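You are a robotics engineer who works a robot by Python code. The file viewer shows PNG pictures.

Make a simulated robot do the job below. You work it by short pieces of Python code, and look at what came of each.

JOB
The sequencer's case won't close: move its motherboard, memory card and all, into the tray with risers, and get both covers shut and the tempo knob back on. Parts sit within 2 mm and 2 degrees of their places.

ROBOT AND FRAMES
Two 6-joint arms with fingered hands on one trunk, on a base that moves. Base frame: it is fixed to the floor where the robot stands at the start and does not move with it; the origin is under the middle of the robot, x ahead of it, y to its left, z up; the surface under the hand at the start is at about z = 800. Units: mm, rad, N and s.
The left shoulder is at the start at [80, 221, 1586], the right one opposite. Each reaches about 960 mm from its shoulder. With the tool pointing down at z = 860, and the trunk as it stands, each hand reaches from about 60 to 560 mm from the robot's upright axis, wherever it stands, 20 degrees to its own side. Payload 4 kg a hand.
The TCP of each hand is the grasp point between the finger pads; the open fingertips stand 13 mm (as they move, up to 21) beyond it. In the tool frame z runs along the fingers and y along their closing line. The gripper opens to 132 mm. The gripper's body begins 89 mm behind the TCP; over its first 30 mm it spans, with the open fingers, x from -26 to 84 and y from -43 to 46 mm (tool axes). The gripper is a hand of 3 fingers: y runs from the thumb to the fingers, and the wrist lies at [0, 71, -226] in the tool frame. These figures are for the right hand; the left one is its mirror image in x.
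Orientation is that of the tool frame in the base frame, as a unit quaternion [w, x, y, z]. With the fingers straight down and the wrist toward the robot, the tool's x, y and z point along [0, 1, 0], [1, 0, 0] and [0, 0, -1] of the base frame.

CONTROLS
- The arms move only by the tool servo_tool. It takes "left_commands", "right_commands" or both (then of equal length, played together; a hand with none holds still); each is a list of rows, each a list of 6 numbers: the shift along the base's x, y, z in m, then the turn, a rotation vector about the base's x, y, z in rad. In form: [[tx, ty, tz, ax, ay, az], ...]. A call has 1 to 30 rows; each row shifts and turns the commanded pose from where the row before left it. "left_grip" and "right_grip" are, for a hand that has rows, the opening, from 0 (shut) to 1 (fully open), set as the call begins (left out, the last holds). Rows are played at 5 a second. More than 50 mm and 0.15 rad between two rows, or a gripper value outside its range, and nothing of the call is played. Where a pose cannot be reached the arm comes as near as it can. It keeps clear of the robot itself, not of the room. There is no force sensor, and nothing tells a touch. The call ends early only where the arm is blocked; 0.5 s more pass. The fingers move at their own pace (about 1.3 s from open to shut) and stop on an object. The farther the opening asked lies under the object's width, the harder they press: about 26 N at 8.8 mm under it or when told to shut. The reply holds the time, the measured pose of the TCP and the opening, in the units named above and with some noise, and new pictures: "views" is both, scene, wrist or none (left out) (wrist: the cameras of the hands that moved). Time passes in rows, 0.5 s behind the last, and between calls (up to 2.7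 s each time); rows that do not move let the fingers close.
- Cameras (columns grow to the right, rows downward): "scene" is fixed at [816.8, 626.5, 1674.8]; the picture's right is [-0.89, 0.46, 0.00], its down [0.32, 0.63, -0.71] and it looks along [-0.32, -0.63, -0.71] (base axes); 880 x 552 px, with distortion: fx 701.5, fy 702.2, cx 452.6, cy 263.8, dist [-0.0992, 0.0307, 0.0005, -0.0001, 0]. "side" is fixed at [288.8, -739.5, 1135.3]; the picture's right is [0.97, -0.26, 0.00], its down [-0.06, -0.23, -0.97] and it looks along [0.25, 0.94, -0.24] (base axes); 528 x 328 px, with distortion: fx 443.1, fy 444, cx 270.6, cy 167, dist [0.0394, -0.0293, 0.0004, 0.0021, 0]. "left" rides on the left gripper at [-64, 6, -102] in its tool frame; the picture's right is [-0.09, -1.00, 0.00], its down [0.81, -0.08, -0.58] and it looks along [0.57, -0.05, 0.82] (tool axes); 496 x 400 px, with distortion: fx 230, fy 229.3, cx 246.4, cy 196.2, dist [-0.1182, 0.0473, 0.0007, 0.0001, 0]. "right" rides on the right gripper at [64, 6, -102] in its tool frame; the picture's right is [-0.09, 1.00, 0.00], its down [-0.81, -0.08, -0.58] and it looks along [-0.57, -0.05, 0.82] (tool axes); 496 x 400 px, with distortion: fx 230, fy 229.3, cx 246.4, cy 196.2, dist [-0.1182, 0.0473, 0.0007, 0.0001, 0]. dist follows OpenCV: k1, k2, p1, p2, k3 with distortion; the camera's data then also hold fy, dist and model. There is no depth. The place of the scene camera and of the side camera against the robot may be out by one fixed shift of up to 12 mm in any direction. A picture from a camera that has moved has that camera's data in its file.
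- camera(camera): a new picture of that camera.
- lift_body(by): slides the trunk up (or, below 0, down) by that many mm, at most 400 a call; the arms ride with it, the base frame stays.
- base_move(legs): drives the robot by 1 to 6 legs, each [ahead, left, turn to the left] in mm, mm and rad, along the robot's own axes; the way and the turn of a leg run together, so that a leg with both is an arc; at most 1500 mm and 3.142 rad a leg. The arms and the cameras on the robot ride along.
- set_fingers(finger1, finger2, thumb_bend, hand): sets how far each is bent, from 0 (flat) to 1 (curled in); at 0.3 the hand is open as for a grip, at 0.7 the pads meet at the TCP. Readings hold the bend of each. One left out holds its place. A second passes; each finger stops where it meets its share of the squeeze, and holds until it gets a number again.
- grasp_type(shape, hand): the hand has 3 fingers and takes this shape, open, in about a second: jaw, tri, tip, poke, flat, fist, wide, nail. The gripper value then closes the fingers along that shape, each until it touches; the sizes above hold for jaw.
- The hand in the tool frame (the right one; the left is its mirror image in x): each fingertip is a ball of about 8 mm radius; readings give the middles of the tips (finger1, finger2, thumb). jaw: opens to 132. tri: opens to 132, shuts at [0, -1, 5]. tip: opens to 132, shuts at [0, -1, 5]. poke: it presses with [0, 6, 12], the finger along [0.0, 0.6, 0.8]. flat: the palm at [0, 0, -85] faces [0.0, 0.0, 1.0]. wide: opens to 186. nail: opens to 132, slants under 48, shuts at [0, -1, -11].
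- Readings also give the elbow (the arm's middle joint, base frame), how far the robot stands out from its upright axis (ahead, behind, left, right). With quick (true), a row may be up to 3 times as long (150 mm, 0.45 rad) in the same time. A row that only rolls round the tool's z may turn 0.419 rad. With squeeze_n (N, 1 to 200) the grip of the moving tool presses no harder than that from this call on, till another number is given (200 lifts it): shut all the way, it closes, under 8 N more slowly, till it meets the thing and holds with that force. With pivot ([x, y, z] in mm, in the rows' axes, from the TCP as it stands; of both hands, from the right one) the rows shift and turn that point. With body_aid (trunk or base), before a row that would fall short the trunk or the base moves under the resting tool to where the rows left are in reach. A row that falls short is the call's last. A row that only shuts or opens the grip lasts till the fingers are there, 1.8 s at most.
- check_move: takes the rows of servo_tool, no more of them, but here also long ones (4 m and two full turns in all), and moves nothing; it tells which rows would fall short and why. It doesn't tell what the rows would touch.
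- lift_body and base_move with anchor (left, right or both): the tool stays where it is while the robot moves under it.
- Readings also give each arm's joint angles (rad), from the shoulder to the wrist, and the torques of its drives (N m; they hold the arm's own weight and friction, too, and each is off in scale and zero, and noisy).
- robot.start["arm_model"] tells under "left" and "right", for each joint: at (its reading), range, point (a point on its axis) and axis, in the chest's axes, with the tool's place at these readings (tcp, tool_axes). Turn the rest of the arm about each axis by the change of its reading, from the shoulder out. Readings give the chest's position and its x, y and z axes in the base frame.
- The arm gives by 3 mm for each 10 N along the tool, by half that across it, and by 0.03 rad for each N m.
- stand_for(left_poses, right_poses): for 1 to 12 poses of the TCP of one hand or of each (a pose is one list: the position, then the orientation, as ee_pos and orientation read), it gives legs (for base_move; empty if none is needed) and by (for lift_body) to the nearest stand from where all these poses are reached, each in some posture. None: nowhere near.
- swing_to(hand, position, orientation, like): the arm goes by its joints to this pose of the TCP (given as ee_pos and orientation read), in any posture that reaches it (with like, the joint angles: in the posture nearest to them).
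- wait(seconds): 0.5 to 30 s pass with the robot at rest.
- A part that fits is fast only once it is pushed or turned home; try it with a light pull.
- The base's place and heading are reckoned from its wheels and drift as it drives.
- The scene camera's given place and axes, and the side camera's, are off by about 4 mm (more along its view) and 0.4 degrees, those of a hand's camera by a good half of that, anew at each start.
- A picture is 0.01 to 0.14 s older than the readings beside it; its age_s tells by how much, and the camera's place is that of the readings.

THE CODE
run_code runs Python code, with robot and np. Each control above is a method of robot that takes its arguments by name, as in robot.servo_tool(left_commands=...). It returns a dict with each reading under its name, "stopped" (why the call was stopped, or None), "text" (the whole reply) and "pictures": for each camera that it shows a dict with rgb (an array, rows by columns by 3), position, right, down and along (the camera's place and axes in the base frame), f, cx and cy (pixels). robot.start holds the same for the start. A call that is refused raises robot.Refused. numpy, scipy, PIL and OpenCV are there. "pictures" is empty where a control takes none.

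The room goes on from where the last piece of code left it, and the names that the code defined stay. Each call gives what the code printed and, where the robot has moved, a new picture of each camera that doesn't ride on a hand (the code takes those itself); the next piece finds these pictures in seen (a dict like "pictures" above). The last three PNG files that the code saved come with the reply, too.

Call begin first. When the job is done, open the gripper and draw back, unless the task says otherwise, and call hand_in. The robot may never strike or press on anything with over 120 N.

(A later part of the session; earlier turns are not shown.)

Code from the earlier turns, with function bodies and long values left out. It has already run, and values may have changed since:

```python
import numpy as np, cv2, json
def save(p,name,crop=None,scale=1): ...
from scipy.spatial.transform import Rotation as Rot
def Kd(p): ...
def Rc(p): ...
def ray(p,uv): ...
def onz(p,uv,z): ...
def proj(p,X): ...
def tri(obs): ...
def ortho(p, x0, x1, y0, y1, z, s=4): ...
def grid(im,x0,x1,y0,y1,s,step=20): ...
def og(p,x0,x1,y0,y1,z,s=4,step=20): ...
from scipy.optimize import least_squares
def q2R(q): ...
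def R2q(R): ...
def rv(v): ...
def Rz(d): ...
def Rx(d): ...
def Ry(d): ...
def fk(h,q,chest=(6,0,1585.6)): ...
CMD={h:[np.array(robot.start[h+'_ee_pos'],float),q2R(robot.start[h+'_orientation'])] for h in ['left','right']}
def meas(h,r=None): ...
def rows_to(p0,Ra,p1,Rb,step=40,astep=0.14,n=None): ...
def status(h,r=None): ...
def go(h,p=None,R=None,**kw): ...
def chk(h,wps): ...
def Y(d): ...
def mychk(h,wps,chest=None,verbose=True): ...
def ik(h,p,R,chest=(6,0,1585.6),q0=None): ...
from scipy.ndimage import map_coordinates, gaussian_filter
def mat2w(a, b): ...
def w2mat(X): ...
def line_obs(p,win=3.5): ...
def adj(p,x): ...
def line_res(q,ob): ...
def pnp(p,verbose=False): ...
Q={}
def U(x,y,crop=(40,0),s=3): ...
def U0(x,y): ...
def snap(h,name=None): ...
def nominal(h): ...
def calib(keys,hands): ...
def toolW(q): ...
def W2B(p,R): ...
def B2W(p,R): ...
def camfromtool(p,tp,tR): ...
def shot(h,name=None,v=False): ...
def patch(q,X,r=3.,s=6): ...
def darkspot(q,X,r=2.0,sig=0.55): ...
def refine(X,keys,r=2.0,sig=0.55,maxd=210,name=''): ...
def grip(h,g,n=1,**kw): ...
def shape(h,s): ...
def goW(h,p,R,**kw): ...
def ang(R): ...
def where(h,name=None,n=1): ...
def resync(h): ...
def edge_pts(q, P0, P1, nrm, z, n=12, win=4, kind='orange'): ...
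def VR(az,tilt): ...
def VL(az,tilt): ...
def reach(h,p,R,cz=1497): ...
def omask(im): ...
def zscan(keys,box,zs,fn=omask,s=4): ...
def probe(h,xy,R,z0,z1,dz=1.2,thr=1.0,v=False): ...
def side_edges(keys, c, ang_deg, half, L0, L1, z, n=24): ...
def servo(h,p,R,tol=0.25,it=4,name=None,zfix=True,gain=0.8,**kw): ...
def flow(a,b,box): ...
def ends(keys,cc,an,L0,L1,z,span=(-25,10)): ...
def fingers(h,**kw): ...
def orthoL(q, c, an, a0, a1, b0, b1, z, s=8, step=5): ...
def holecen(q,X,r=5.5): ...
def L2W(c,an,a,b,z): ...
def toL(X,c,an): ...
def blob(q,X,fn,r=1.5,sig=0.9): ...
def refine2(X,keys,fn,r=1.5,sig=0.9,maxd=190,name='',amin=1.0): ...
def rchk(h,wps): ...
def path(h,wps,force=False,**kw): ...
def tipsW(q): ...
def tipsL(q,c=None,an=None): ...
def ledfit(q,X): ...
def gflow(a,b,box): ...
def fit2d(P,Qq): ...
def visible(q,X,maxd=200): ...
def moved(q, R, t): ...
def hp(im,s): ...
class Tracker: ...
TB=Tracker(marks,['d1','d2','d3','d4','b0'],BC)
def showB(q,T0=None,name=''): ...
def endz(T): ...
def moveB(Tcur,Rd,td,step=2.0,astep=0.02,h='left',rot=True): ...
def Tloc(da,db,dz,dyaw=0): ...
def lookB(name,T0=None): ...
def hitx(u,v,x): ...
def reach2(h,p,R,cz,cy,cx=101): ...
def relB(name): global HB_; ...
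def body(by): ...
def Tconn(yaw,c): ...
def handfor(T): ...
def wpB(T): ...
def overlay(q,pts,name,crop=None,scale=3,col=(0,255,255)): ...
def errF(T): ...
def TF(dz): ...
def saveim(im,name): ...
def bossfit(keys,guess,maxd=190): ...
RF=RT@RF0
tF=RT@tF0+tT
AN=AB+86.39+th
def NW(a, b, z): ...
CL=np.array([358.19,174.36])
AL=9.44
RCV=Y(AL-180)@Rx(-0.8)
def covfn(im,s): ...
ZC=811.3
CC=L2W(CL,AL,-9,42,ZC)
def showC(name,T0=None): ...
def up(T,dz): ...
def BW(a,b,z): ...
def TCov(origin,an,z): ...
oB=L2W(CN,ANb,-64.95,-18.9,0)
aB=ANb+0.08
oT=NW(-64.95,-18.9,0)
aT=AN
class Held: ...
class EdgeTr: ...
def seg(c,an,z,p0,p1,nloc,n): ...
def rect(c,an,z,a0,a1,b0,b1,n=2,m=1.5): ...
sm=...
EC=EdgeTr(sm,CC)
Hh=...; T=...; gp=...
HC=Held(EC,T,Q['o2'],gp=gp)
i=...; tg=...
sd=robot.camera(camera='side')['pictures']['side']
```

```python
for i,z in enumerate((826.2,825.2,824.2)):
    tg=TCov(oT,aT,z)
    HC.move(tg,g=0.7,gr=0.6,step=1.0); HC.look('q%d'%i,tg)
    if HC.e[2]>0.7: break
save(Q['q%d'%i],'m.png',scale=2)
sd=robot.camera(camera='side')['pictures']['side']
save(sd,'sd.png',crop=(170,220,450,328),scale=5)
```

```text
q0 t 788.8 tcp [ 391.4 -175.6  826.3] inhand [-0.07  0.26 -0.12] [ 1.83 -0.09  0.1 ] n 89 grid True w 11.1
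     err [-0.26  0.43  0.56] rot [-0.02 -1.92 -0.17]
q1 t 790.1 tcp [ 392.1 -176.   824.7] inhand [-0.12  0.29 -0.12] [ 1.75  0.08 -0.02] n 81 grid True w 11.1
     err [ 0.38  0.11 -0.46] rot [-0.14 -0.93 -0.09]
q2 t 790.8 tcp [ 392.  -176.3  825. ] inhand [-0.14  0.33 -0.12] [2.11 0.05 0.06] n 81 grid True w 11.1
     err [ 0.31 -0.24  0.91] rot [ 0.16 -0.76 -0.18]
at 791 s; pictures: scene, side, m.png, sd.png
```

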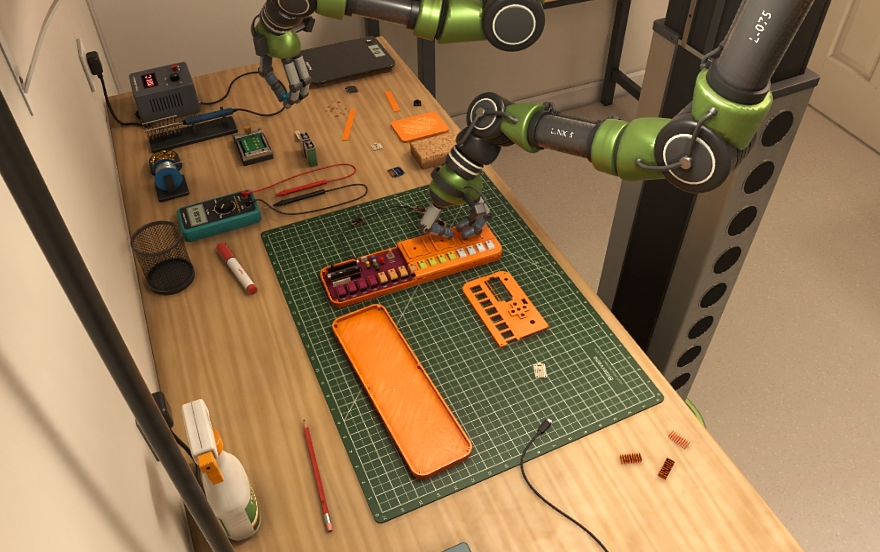

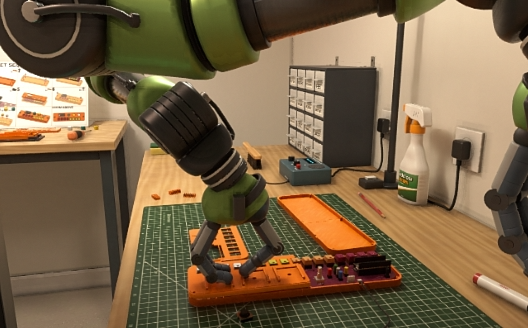

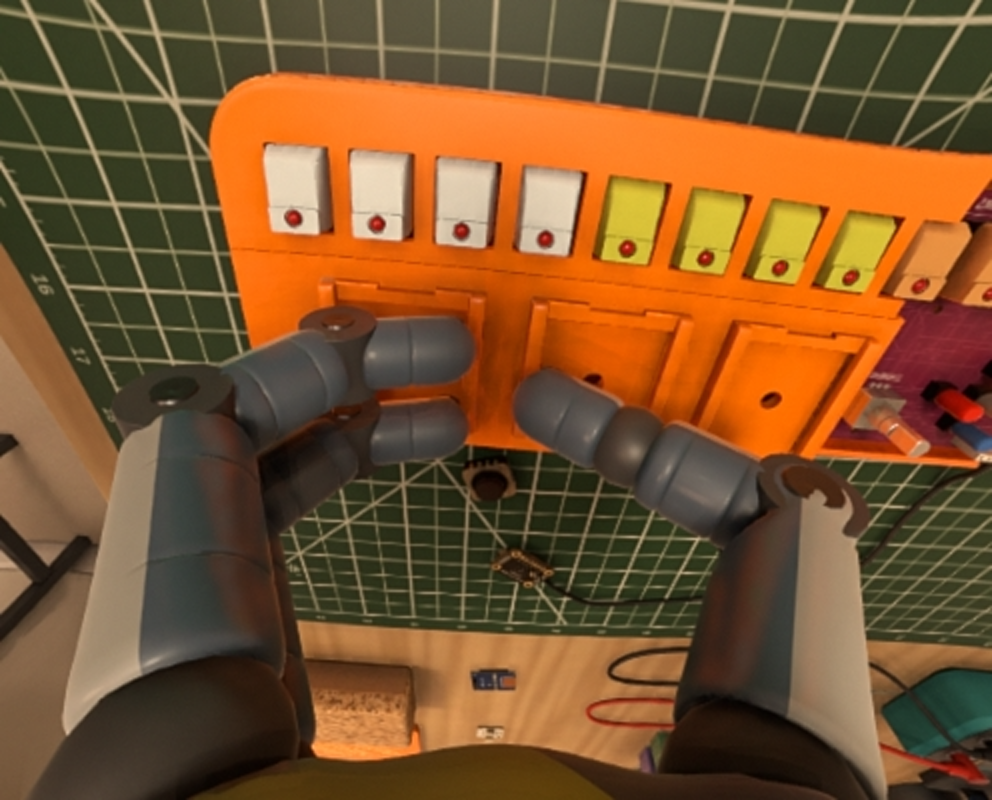

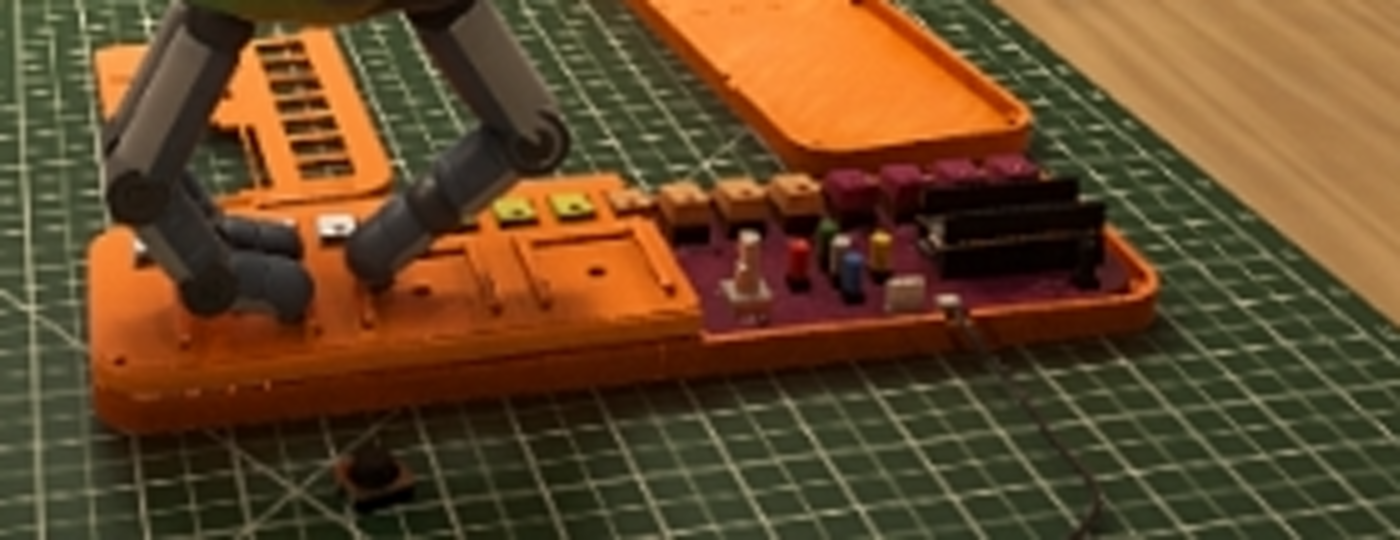

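```python
grip('left',0.17,4)
path('left',[(CMD['left'][0]+np.array([0,0,2]),CMD['left'][1])],step=1.0,quiet=True)
def lookC(name,T0,tg,tr=None):
    tr=tr or EC
    q=shot('left',name); T=tr.fit(q,*T0); c=tr.c
    print(name,'tcp',toolW(q)[0].round(1),'err',((T[0]@c+T[1])-(tg[0]@c+tg[1])).round(2),'rot',np.degrees(Rot.from_matrix(T[0]@tg[0].T).as_rotvec()).round(2),tr.last); return T
tg=TCov(oT,aT,824.0)
T=lookC('q3',HC.T,tg)
path('left',[(CMD['left'][0]+np.array([0,0,14]),CMD['left'][1])],step=4.0,quiet=True)
T=lookC('q4',T,tg)
save(Q['q4'],'m.png',scale=2)
sd=robot.camera(camera='side')['pictures']['side']
save(sd,'sd.png',crop=(170,220,450,328),scale=5)
sc=robot.camera(camera='scene')['pictures']['scene']
save(sc,'sc.png',crop=(310,200,520,320),scale=6)
```

```text
left g 0.17 w 22.0 [[-11.5, 19.1, -10.5], [12.2, 19.4, -10.3], [-0.7, -21.1, -12.1]] [0.69, 0.69, 0.48] None
q3 tcp [ 391.7 -175.7  827.1] err [ 0.46 -0.11 -0.81] rot [-0.22  0.14 -0.05] (77, 0.132)
q4 tcp [ 391.2 -175.6  841.3] err [ 0.46 -0.09 -0.71] rot [-0.15  0.19 -0.08] (68, 0.101)
at 795 s; pictures: scene, side, m.png, sd.png, sc.png
```

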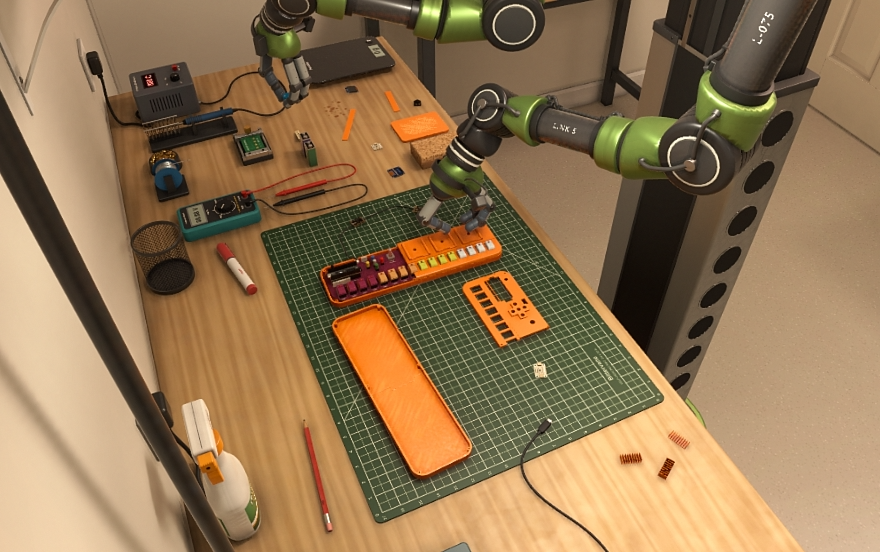

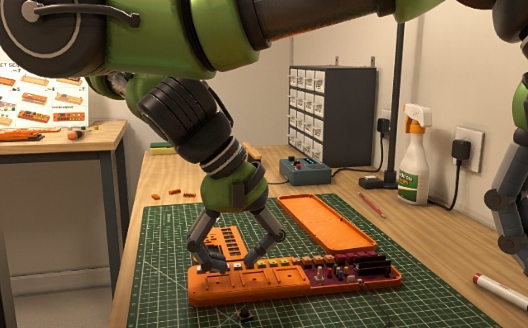

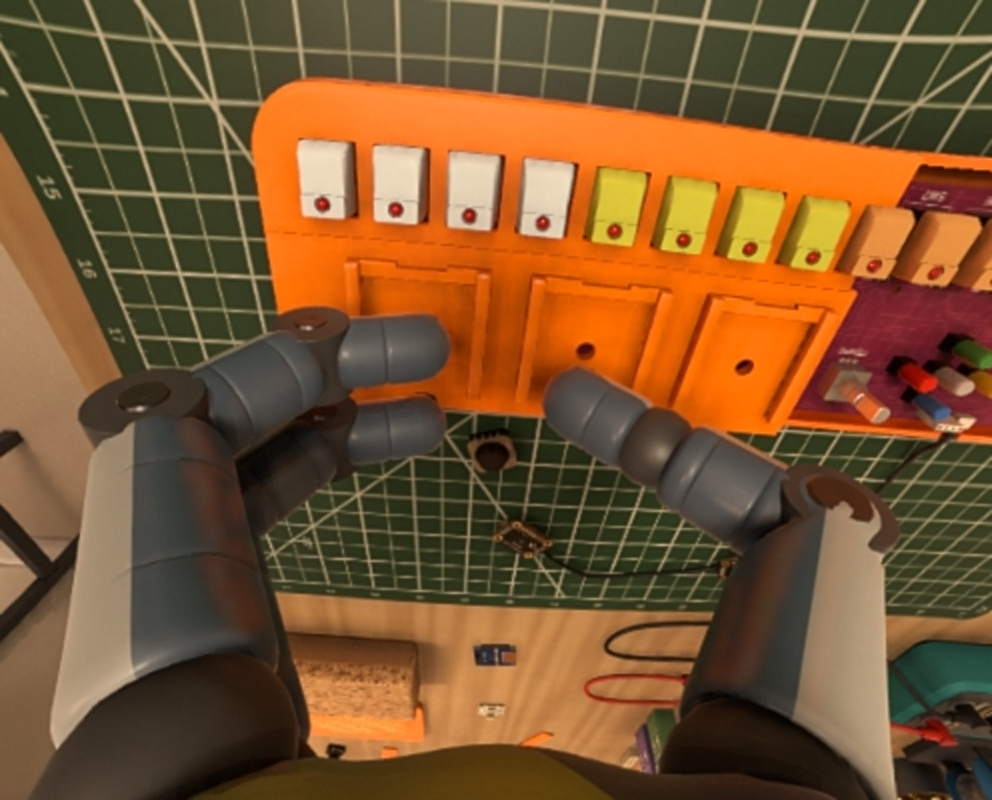

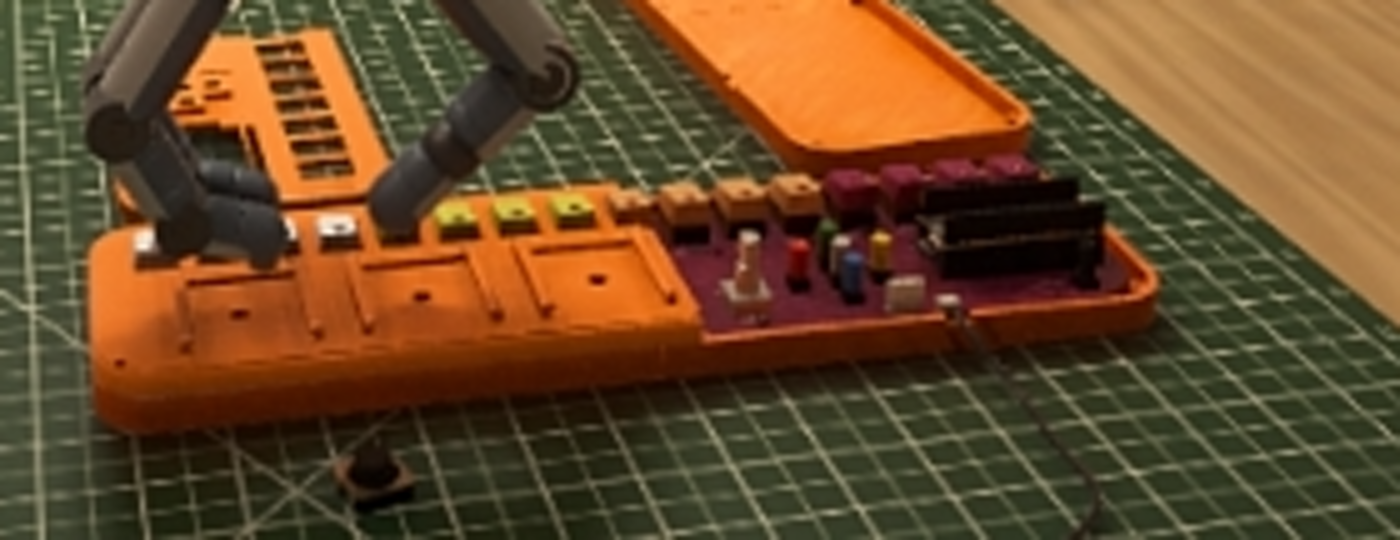

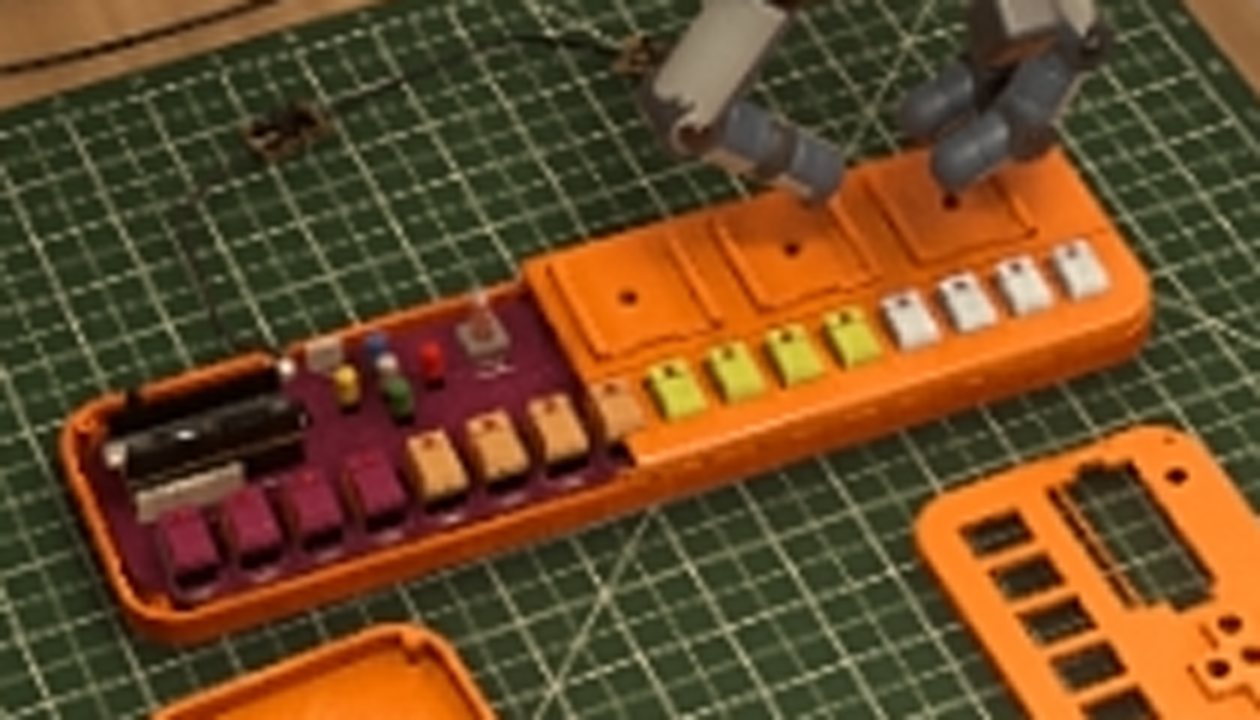

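```python
TLC=T
path('left',[(CMD['left'][0]+np.array([0,0,30]),CMD['left'][1])],step=10,quiet=True)
grip('left',0.9,1)
for nm,p,yw in [('r0',(545,-235,866),-180),('r1',(600,-230,866),-170),('r2',(590,-190,866),-125),('r3',(400,-60,855),-175),('r4',(380,-10,855),-182),('r5',(420,-20,855),-130),('r6',(440,20,860),-100)]:
    try:
        if nm=='r3': goW('left',(480,-130,875),Y(-160),quiet=True,step=30)
        goW('left',p,Y(yw),quiet=True,step=30)
    except RuntimeError as e:
        print(nm,e); continue
    q=shot('left',nm+'x'); print(nm,q['ok'],toolW(q)[0].round(1))
save(Q['r0x'],'a.png',scale=2)
save(Q['r3x'],'b.png',scale=2)
save(Q['r4x'],'c.png',scale=2)
```

```text
left g 0.90 w 118.2 [[-12.4, 67.4, 5.8], [11.9, 68.2, 4.6], [0.3, -69.3, 3.7]] [0.34, 0.34, 0.34] None
r0 True [ 545.5 -235.   864.8]
r1 True [ 599.3 -231.6  865.1]
r2 True [ 591.5 -190.2  865.8]
r3 True [399.7 -58.2 854.2]
r4 True [379.9  -9.4 855.2]
r5 True [419.6 -20.3 854.8]
r6 True [439.8  20.  859.5]
at 814 s; pictures: scene, side, a.png, b.png, c.png
```

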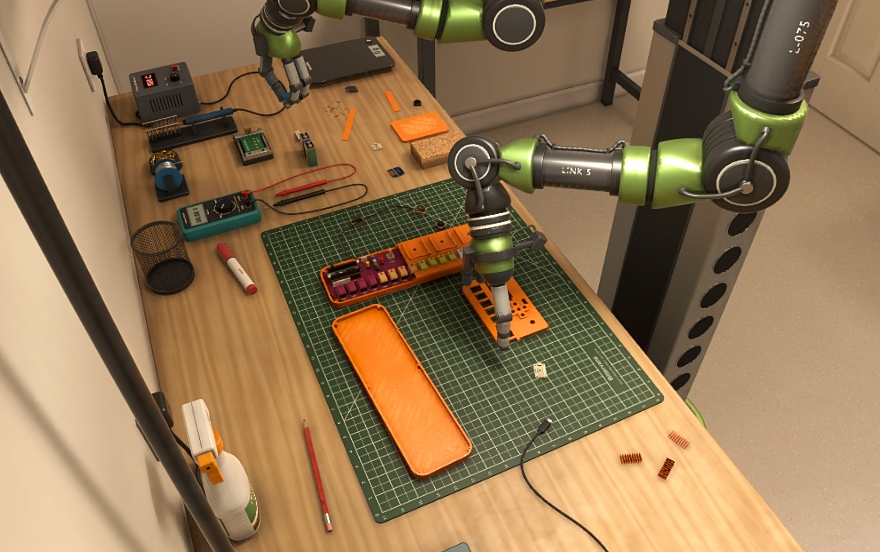

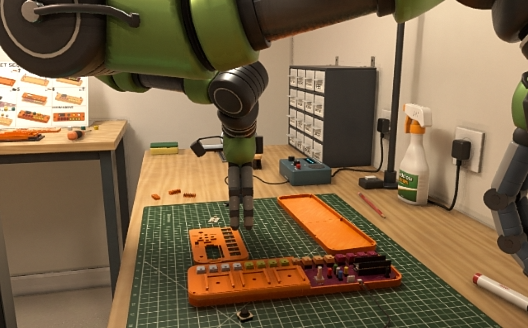

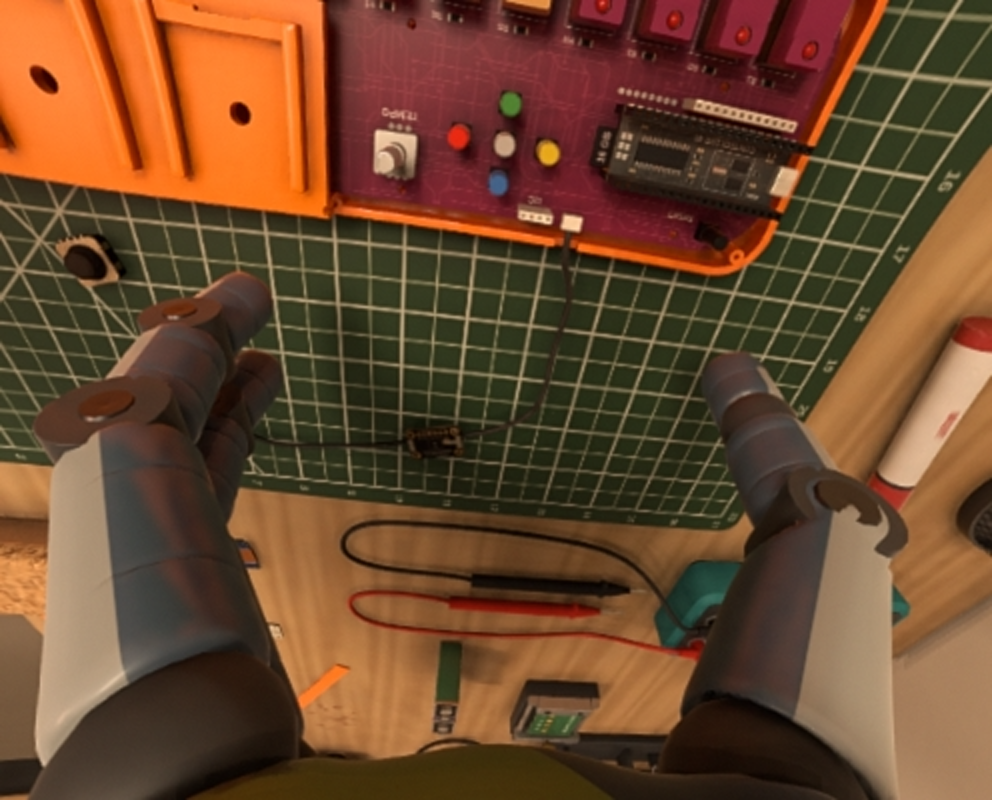

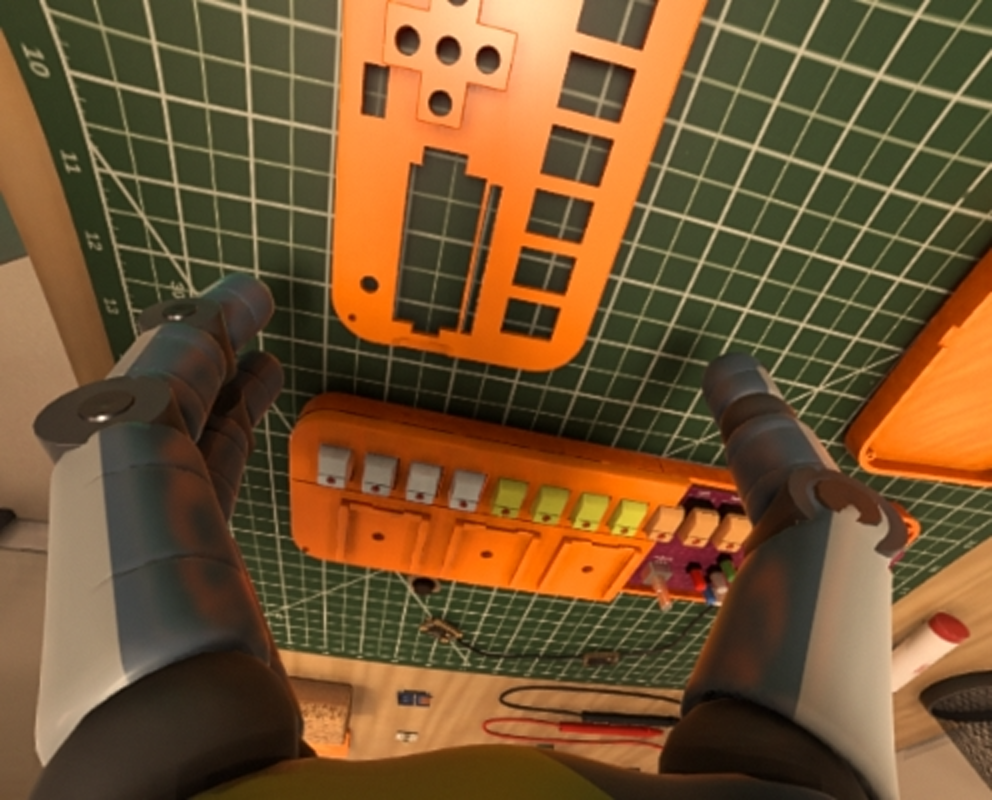

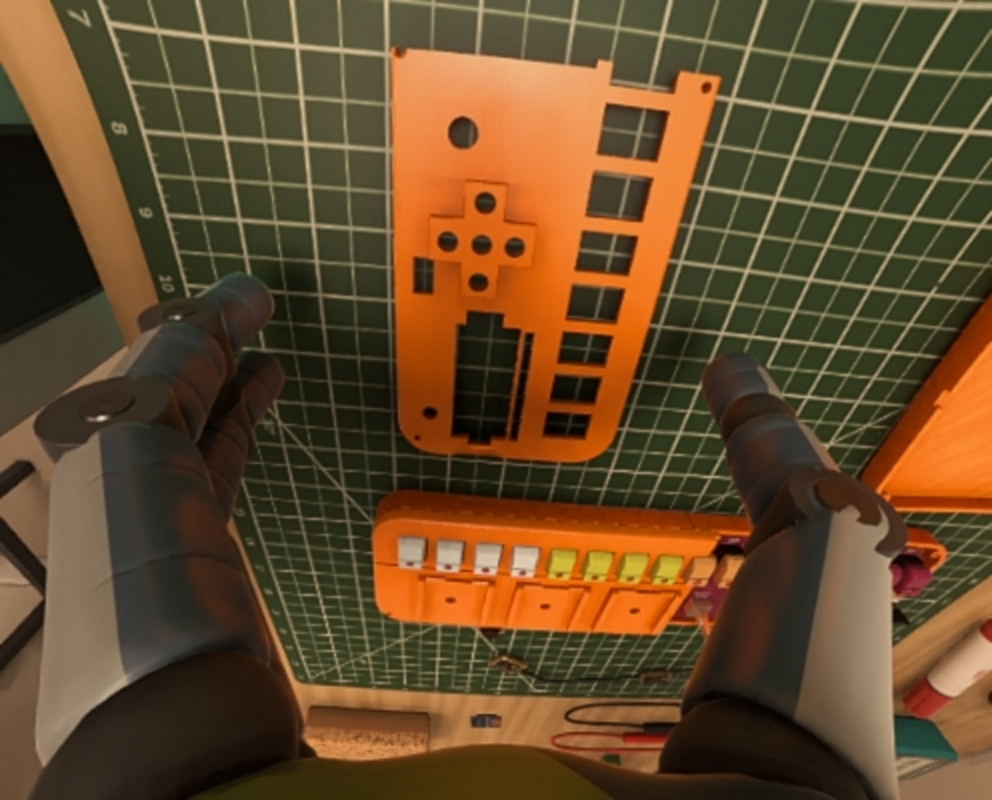

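```python
RK_=['r0x','r1x','r2x']
for k in RK_:
    T=TB.fit(Q[k],RF,tF)
    if T is not None: print(k,TB.last); errF(T)
CT=NW(0,0,0)[:2]; AT=AN-0.08
def tri_show(nm,guess,keys,fn,sig,r=2.5,c=CT,an=AT):
    import io,contextlib
    with contextlib.redirect_stdout(io.StringIO()) as f:
        X=refine2(guess,keys,fn,r=r,sig=sig,maxd=200,amin=0.5)
    print(nm,None if X is None else (X.round(2),np.round(toL(X,c,an),2)),f.getvalue().split(']')[-1].strip()); return X
KK=RK_+['j6','j7']
BT={}
for nm,uv,fn in [('green',(255.5,52),lambda im:im[...,1]-im[...,0]),('red',(229,68),lambda im:im[...,0]-im[...,2]),('grey',(252,72),lambda im:im[...,1]),('yellow',(274,76),lambda im:im[...,1]),('blue',(249,91.5),lambda im:im[...,2]-im[...,0])]:
    X=np.array(onz(Q['r0x'],uv,826)).ravel(); BT[nm]=tri_show(nm,X,RK_,fn,1.5)
LEDn=[tri_show('led%d'%i,NW(-137.52+18.03*i,18,828),RK_,lambda im:im[...,0]-im[...,1]-im[...,2],0.9,1.5) for i in range(9,16)]
ims=[orthoL(Q[k],CT,AT,0,160,-50,48,z,4.5,10) for k,z in [('r0x',826),('r1x',826),('r2x',826),('r2x',835)]]
saveim(np.vstack([np.hstack(ims[:2]),np.hstack(ims[2:])]),'o.png')
CK_=['r3x','r4x','r5x','r6x']
HR={}
for nm,uv,z,sig in [('knob',(232,66),810.7,2.8),('red',(243,101),813.7,1.8),('grey',(241,122.5),813.7,1.8),('yellow',(239.5,141),813.7,1.8),('blue',(224,121),813.7,1.8),('green',(257,123.5),813.7,1.8),('reset',(215.5,206.5),810.7,1.8),('scr',(353,44),810.7,0.9)]:
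    X=np.array(onz(Q['r4x'],uv,z)).ravel(); HR[nm]=tri_show('h_'+nm,X,CK_,lambda im:-im[...,0],sig)
```

```text
r0x (11, np.float64(0.15574640664357275))
    err xyz [ 0.04  0.07 -0.25] rot xyz [ 0.38 -0.04  0.02] z at ends/sides [-0.43, -0.36, -0.54, -0.25]
r1x (9, np.float64(0.10636378167953353))
    err xyz [-0.    0.26 -0.35] rot xyz [-0.45 -0.19 -0.08] z at ends/sides [-0.66, 0.3, -0.0, -0.34]
r2x (11, np.float64(0.05242022075694308))
    err xyz [-0.04  0.11  0.1 ] rot xyz [-0.34  0.07  0.07] z at ends/sides [0.33, 0.13, 0.36, 0.09]
green (array([ 544.71, -174.53,  826.85]), array([60.77, -6.74])) 3 0.22
red (array([ 531.27, -183.94,  826.78]), array([ 48.  , -17.04])) 3 0.14
grey (array([ 544.18, -184.86,  827.19]), array([ 60.94, -17.08])) 3 0.20
yellow (array([ 556.6 , -185.89,  826.92]), array([ 73.4 , -17.27])) 3 0.14
blue (array([ 543.36, -195.49,  827.04]), array([ 60.84, -27.74])) 3 0.20
led9 None few 0
led10 None few 1
led11 None few 1
led12 None few 1
led13 (array([ 582.46, -152.12,  826.89]), array([96.92, 18.17])) 2 0.22
led14 (array([ 600.34, -153.36,  827.86]), array([114.83,  18.15])) 3 0.36
led15 (array([ 617.89, -154.63,  828.4 ]), array([132.43,  18.07])) 3 0.36
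h_knob (array([368.27,  42.94, 813.85]), array([-130.01,  198.27])) 2 0.30
h_red (array([375.67,  24.64, 815.5 ]), array([-121.38,  180.51])) 3 0.00
h_grey (array([375.2 ,  11.78, 815.29]), array([-120.98,  167.65])) 4 0.20
h_yellow (array([374.7 ,  -0.73, 814.71]), array([-120.63,  155.13])) 4 0.10
h_blue (array([364.58,  12.15, 814.8 ]), array([-131.6,  167.3])) 4 0.22
h_green (array([385.54,  11.54, 815.19]), array([-110.65,  168.11])) 4 0.22
h_reset (array([357.74, -58.44, 810.66]), array([-133.64,   96.4 ])) 4 0.14
h_scr (array([434.56,  59.39, 811.17]), array([-64.99, 219.18])) 3 0.20
at 814 s; pictures: o.png
```

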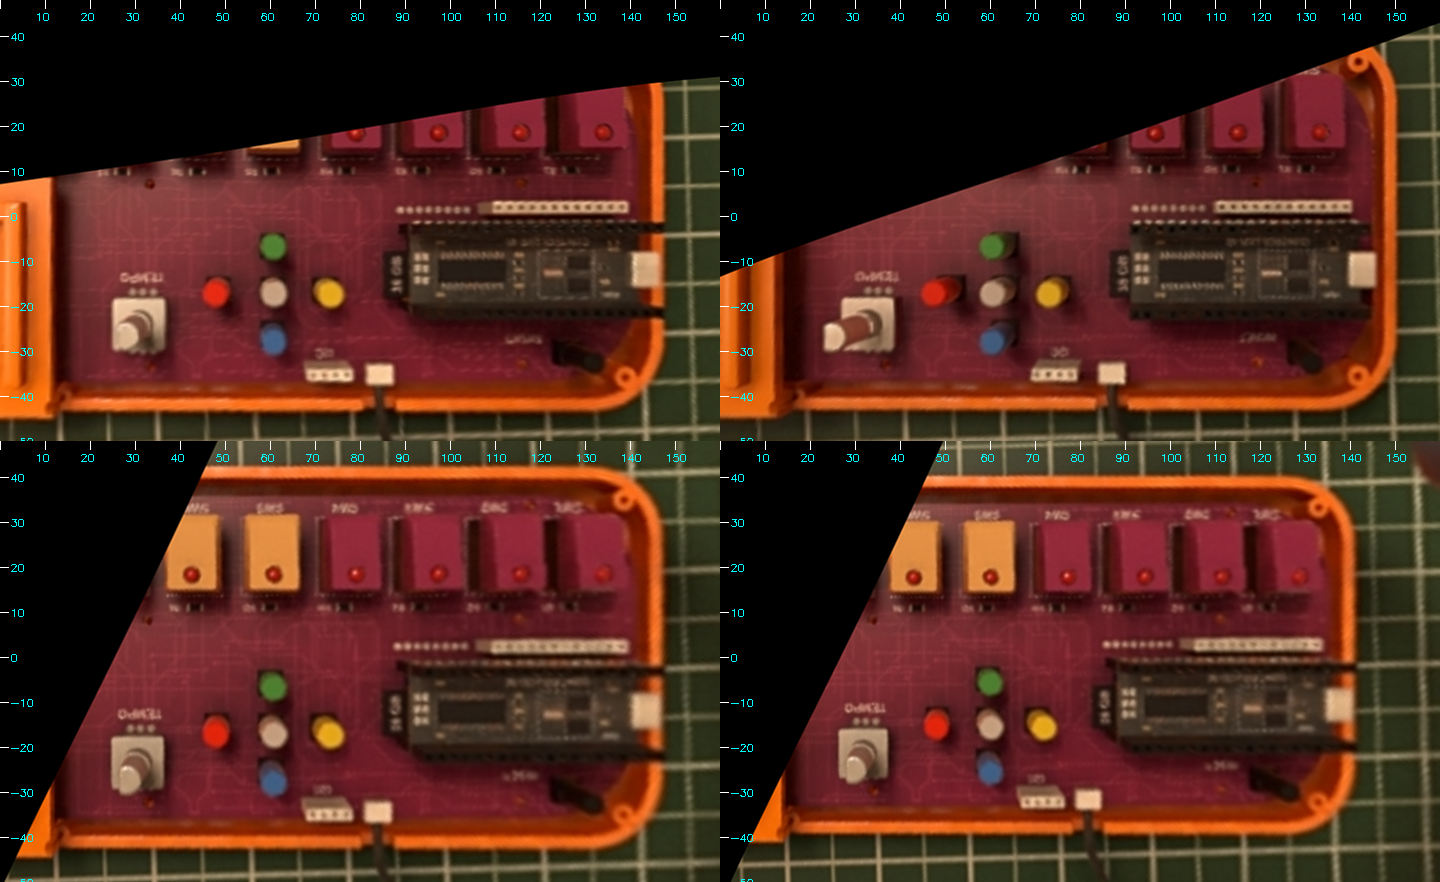

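```python
AR=-92.0
def orig(AR): return HR['grey'][:2]-(L2W(np.zeros(2),AR,60.9,-17.1,0))[:2]
CR=orig(AR); ZR=811.2
saveim(orthoL(Q['r4x'],CR,AR,0,160,-50,50,ZR,8.5,5),'o.png')
saveim(orthoL(Q['r3x'],CR,AR,0,160,-50,50,ZR,8.5,5),'o2.png')
print(toL(Q['r4x']['position'],CR,AR),toL(Q['r3x']['position'],CR,AR))
```

```text
[ 17.95665248 -17.66132026] [67.15707501 -3.52738788]
at 814 s; pictures: o.png, o2.png
```

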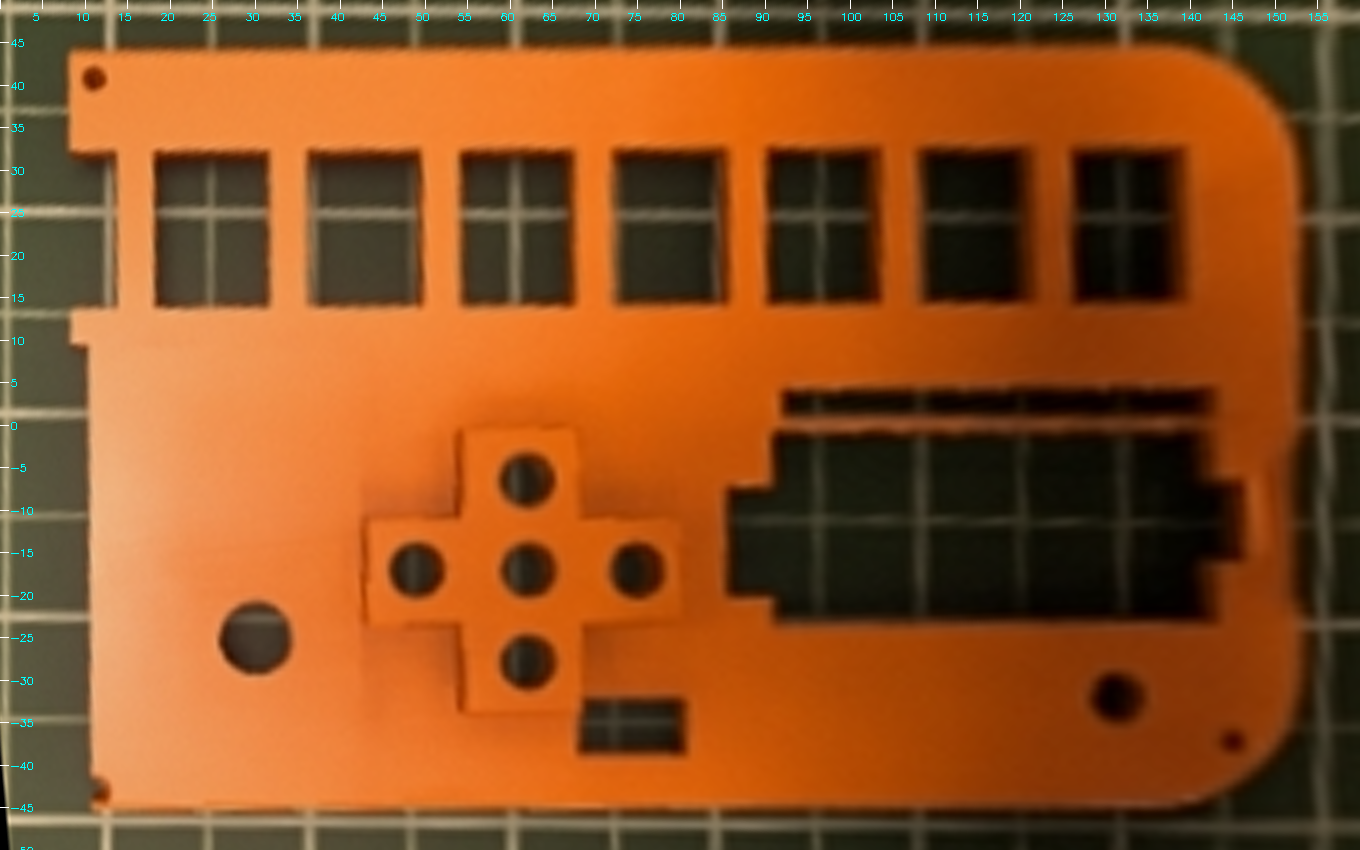

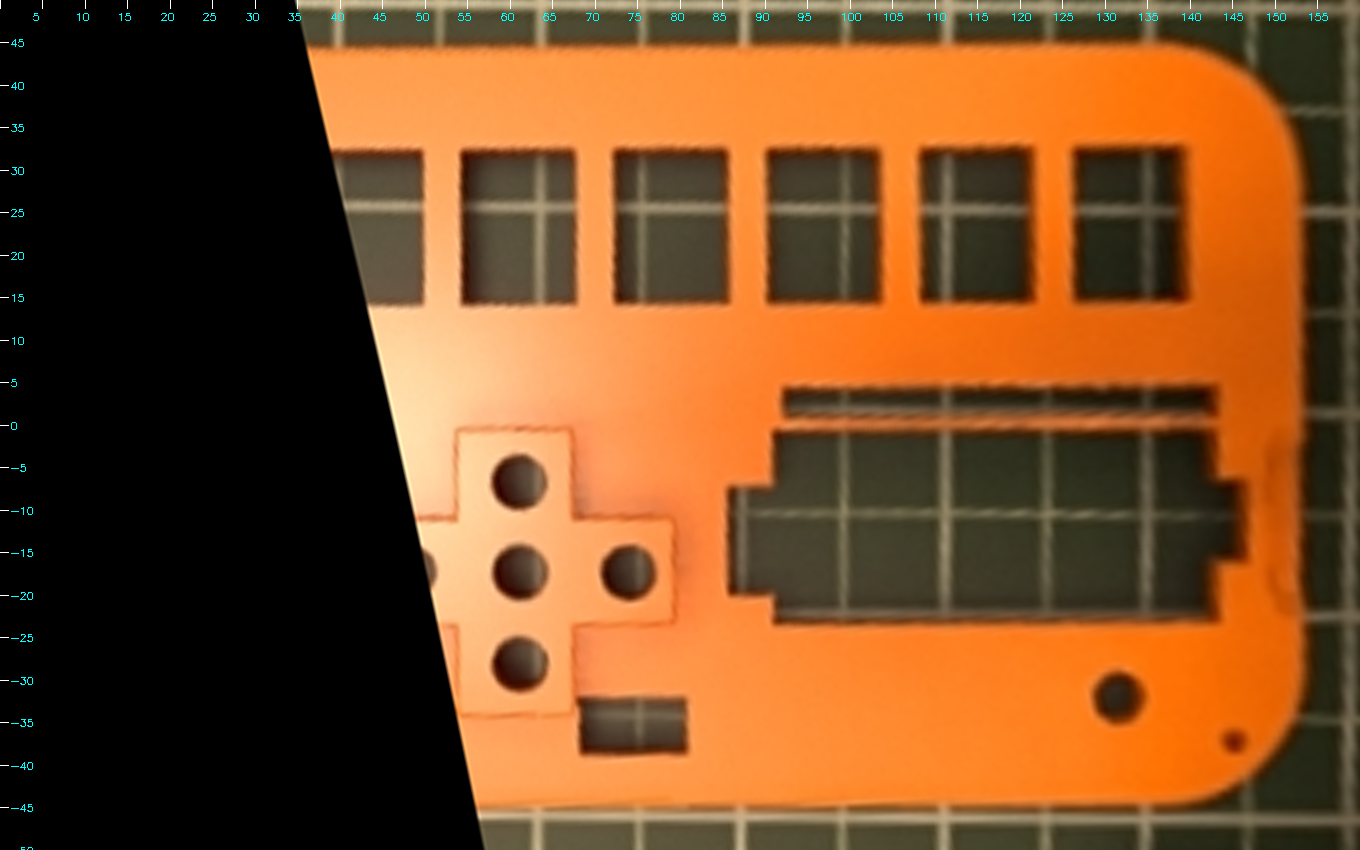

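```python
def keyrects(c,an,z):
    sm=[]
    for i in range(9,16):
        ac=-137.52+18.03*i+0.05; bc=23.15+(ac-7)*0.0014
        sm+=rect(c,an,z,ac-6.78,ac+6.78,bc-9.13,bc+9.13)
    return sm
E0=EdgeTr(keyrects(CR,AR,ZR),L2W(CR,AR,79,23,ZR))
res=[]
for k in CK_:
    pr=lambda R,t: np.r_[np.degrees(Rot.from_matrix(R).as_rotvec()[:2])*20,(R@E0.c+t-E0.c)[2]*5]
    T=E0.fit(Q[k],prior=pr)
    if T is None: continue
    d=T[0]@E0.c+T[1]-E0.c; w=np.degrees(Rot.from_matrix(T[0]).as_rotvec())
    print(k,E0.last,np.round(toL(E0.c+d,E0.c,AR),2),d[2].round(2),w.round(2)); res.append((d,w[2]))
d=np.mean([r_[0] for r_ in res],0); dw=np.mean([r_[1] for r_ in res])
cW=E0.c+d; AR=AR+dw; CR=cW[:2]-L2W(np.zeros(2),AR,79,23,0)[:2]
print(CR,AR,{k:np.round(toL(v,CR,AR),2).tolist() for k,v in HR.items()})
RRC=Y(AR-90)@Rx(-0.8)
gR=L2W(CR,AR,60.7,-11.8,0)
grip('left',0.19,1,squeeze_n=20)
gR[2]=840; q=servo('left',gR,RRC,name='s0L',step=25,it=3)
gR[2]=818; q=servo('left',gR,RRC,name='s1L',step=6,it=3)
print(np.round([np.r_[toL(t,CR,AR),t[2]] for t in tipsW(q)],1))
save(q,'m.png',scale=2)
saveim(orthoL(q,CR,AR,0,160,-50,50,ZR,8.5,5),'o.png')
```

```text
r3x (43, 0.063) [0.11 0.12] -0.01 [ 0.  -0.   0.2]
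r4x (55, 0.093) [0.05 0.02] -0.02 [ 0.   -0.    0.22]
r5x (56, 0.042) [0.07 0.02] -0.03 [ 0.   -0.    0.22]
r6x (55, 0.083) [0.02 0.01] -0.02 [ 0.   -0.    0.25]
[394.14360869  71.9045296 ] -91.77677720300876 {'knob': [29.76, -24.96], 'red': [47.82, -17.0], 'grey': [60.68, -17.07], 'yellow': [73.2, -17.18], 'blue': [60.64, -27.7], 'green': [60.61, -6.73], 'reset': [131.41, -32.34], 'scr': [11.25, 40.78]}
left g 0.19 w 24.3 [[-11.5, 19.6, -11.3], [12.3, 20.3, -11.0], [-0.3, -18.6, -12.8]] [0.68, 0.68, 0.48] None
left at [380.26  12.39 839.99] err [ 0.21 -0.8   0.01] [-0.14 -0.04 -0.05] off [1.4 0.7 0.8] n 1048
left at [380.66  11.29 817.89] err [-0.2   0.31  0.11] [ 0.37  0.02 -0.02] off [ 1.8 -0.3  0.8] n 860
[[ 49.5 -32.3 827.5]
 [ 73.  -32.1 829.5]
 [ 61.    9.9 830.1]]
at 823 s; pictures: scene, side, m.png, o.png
```

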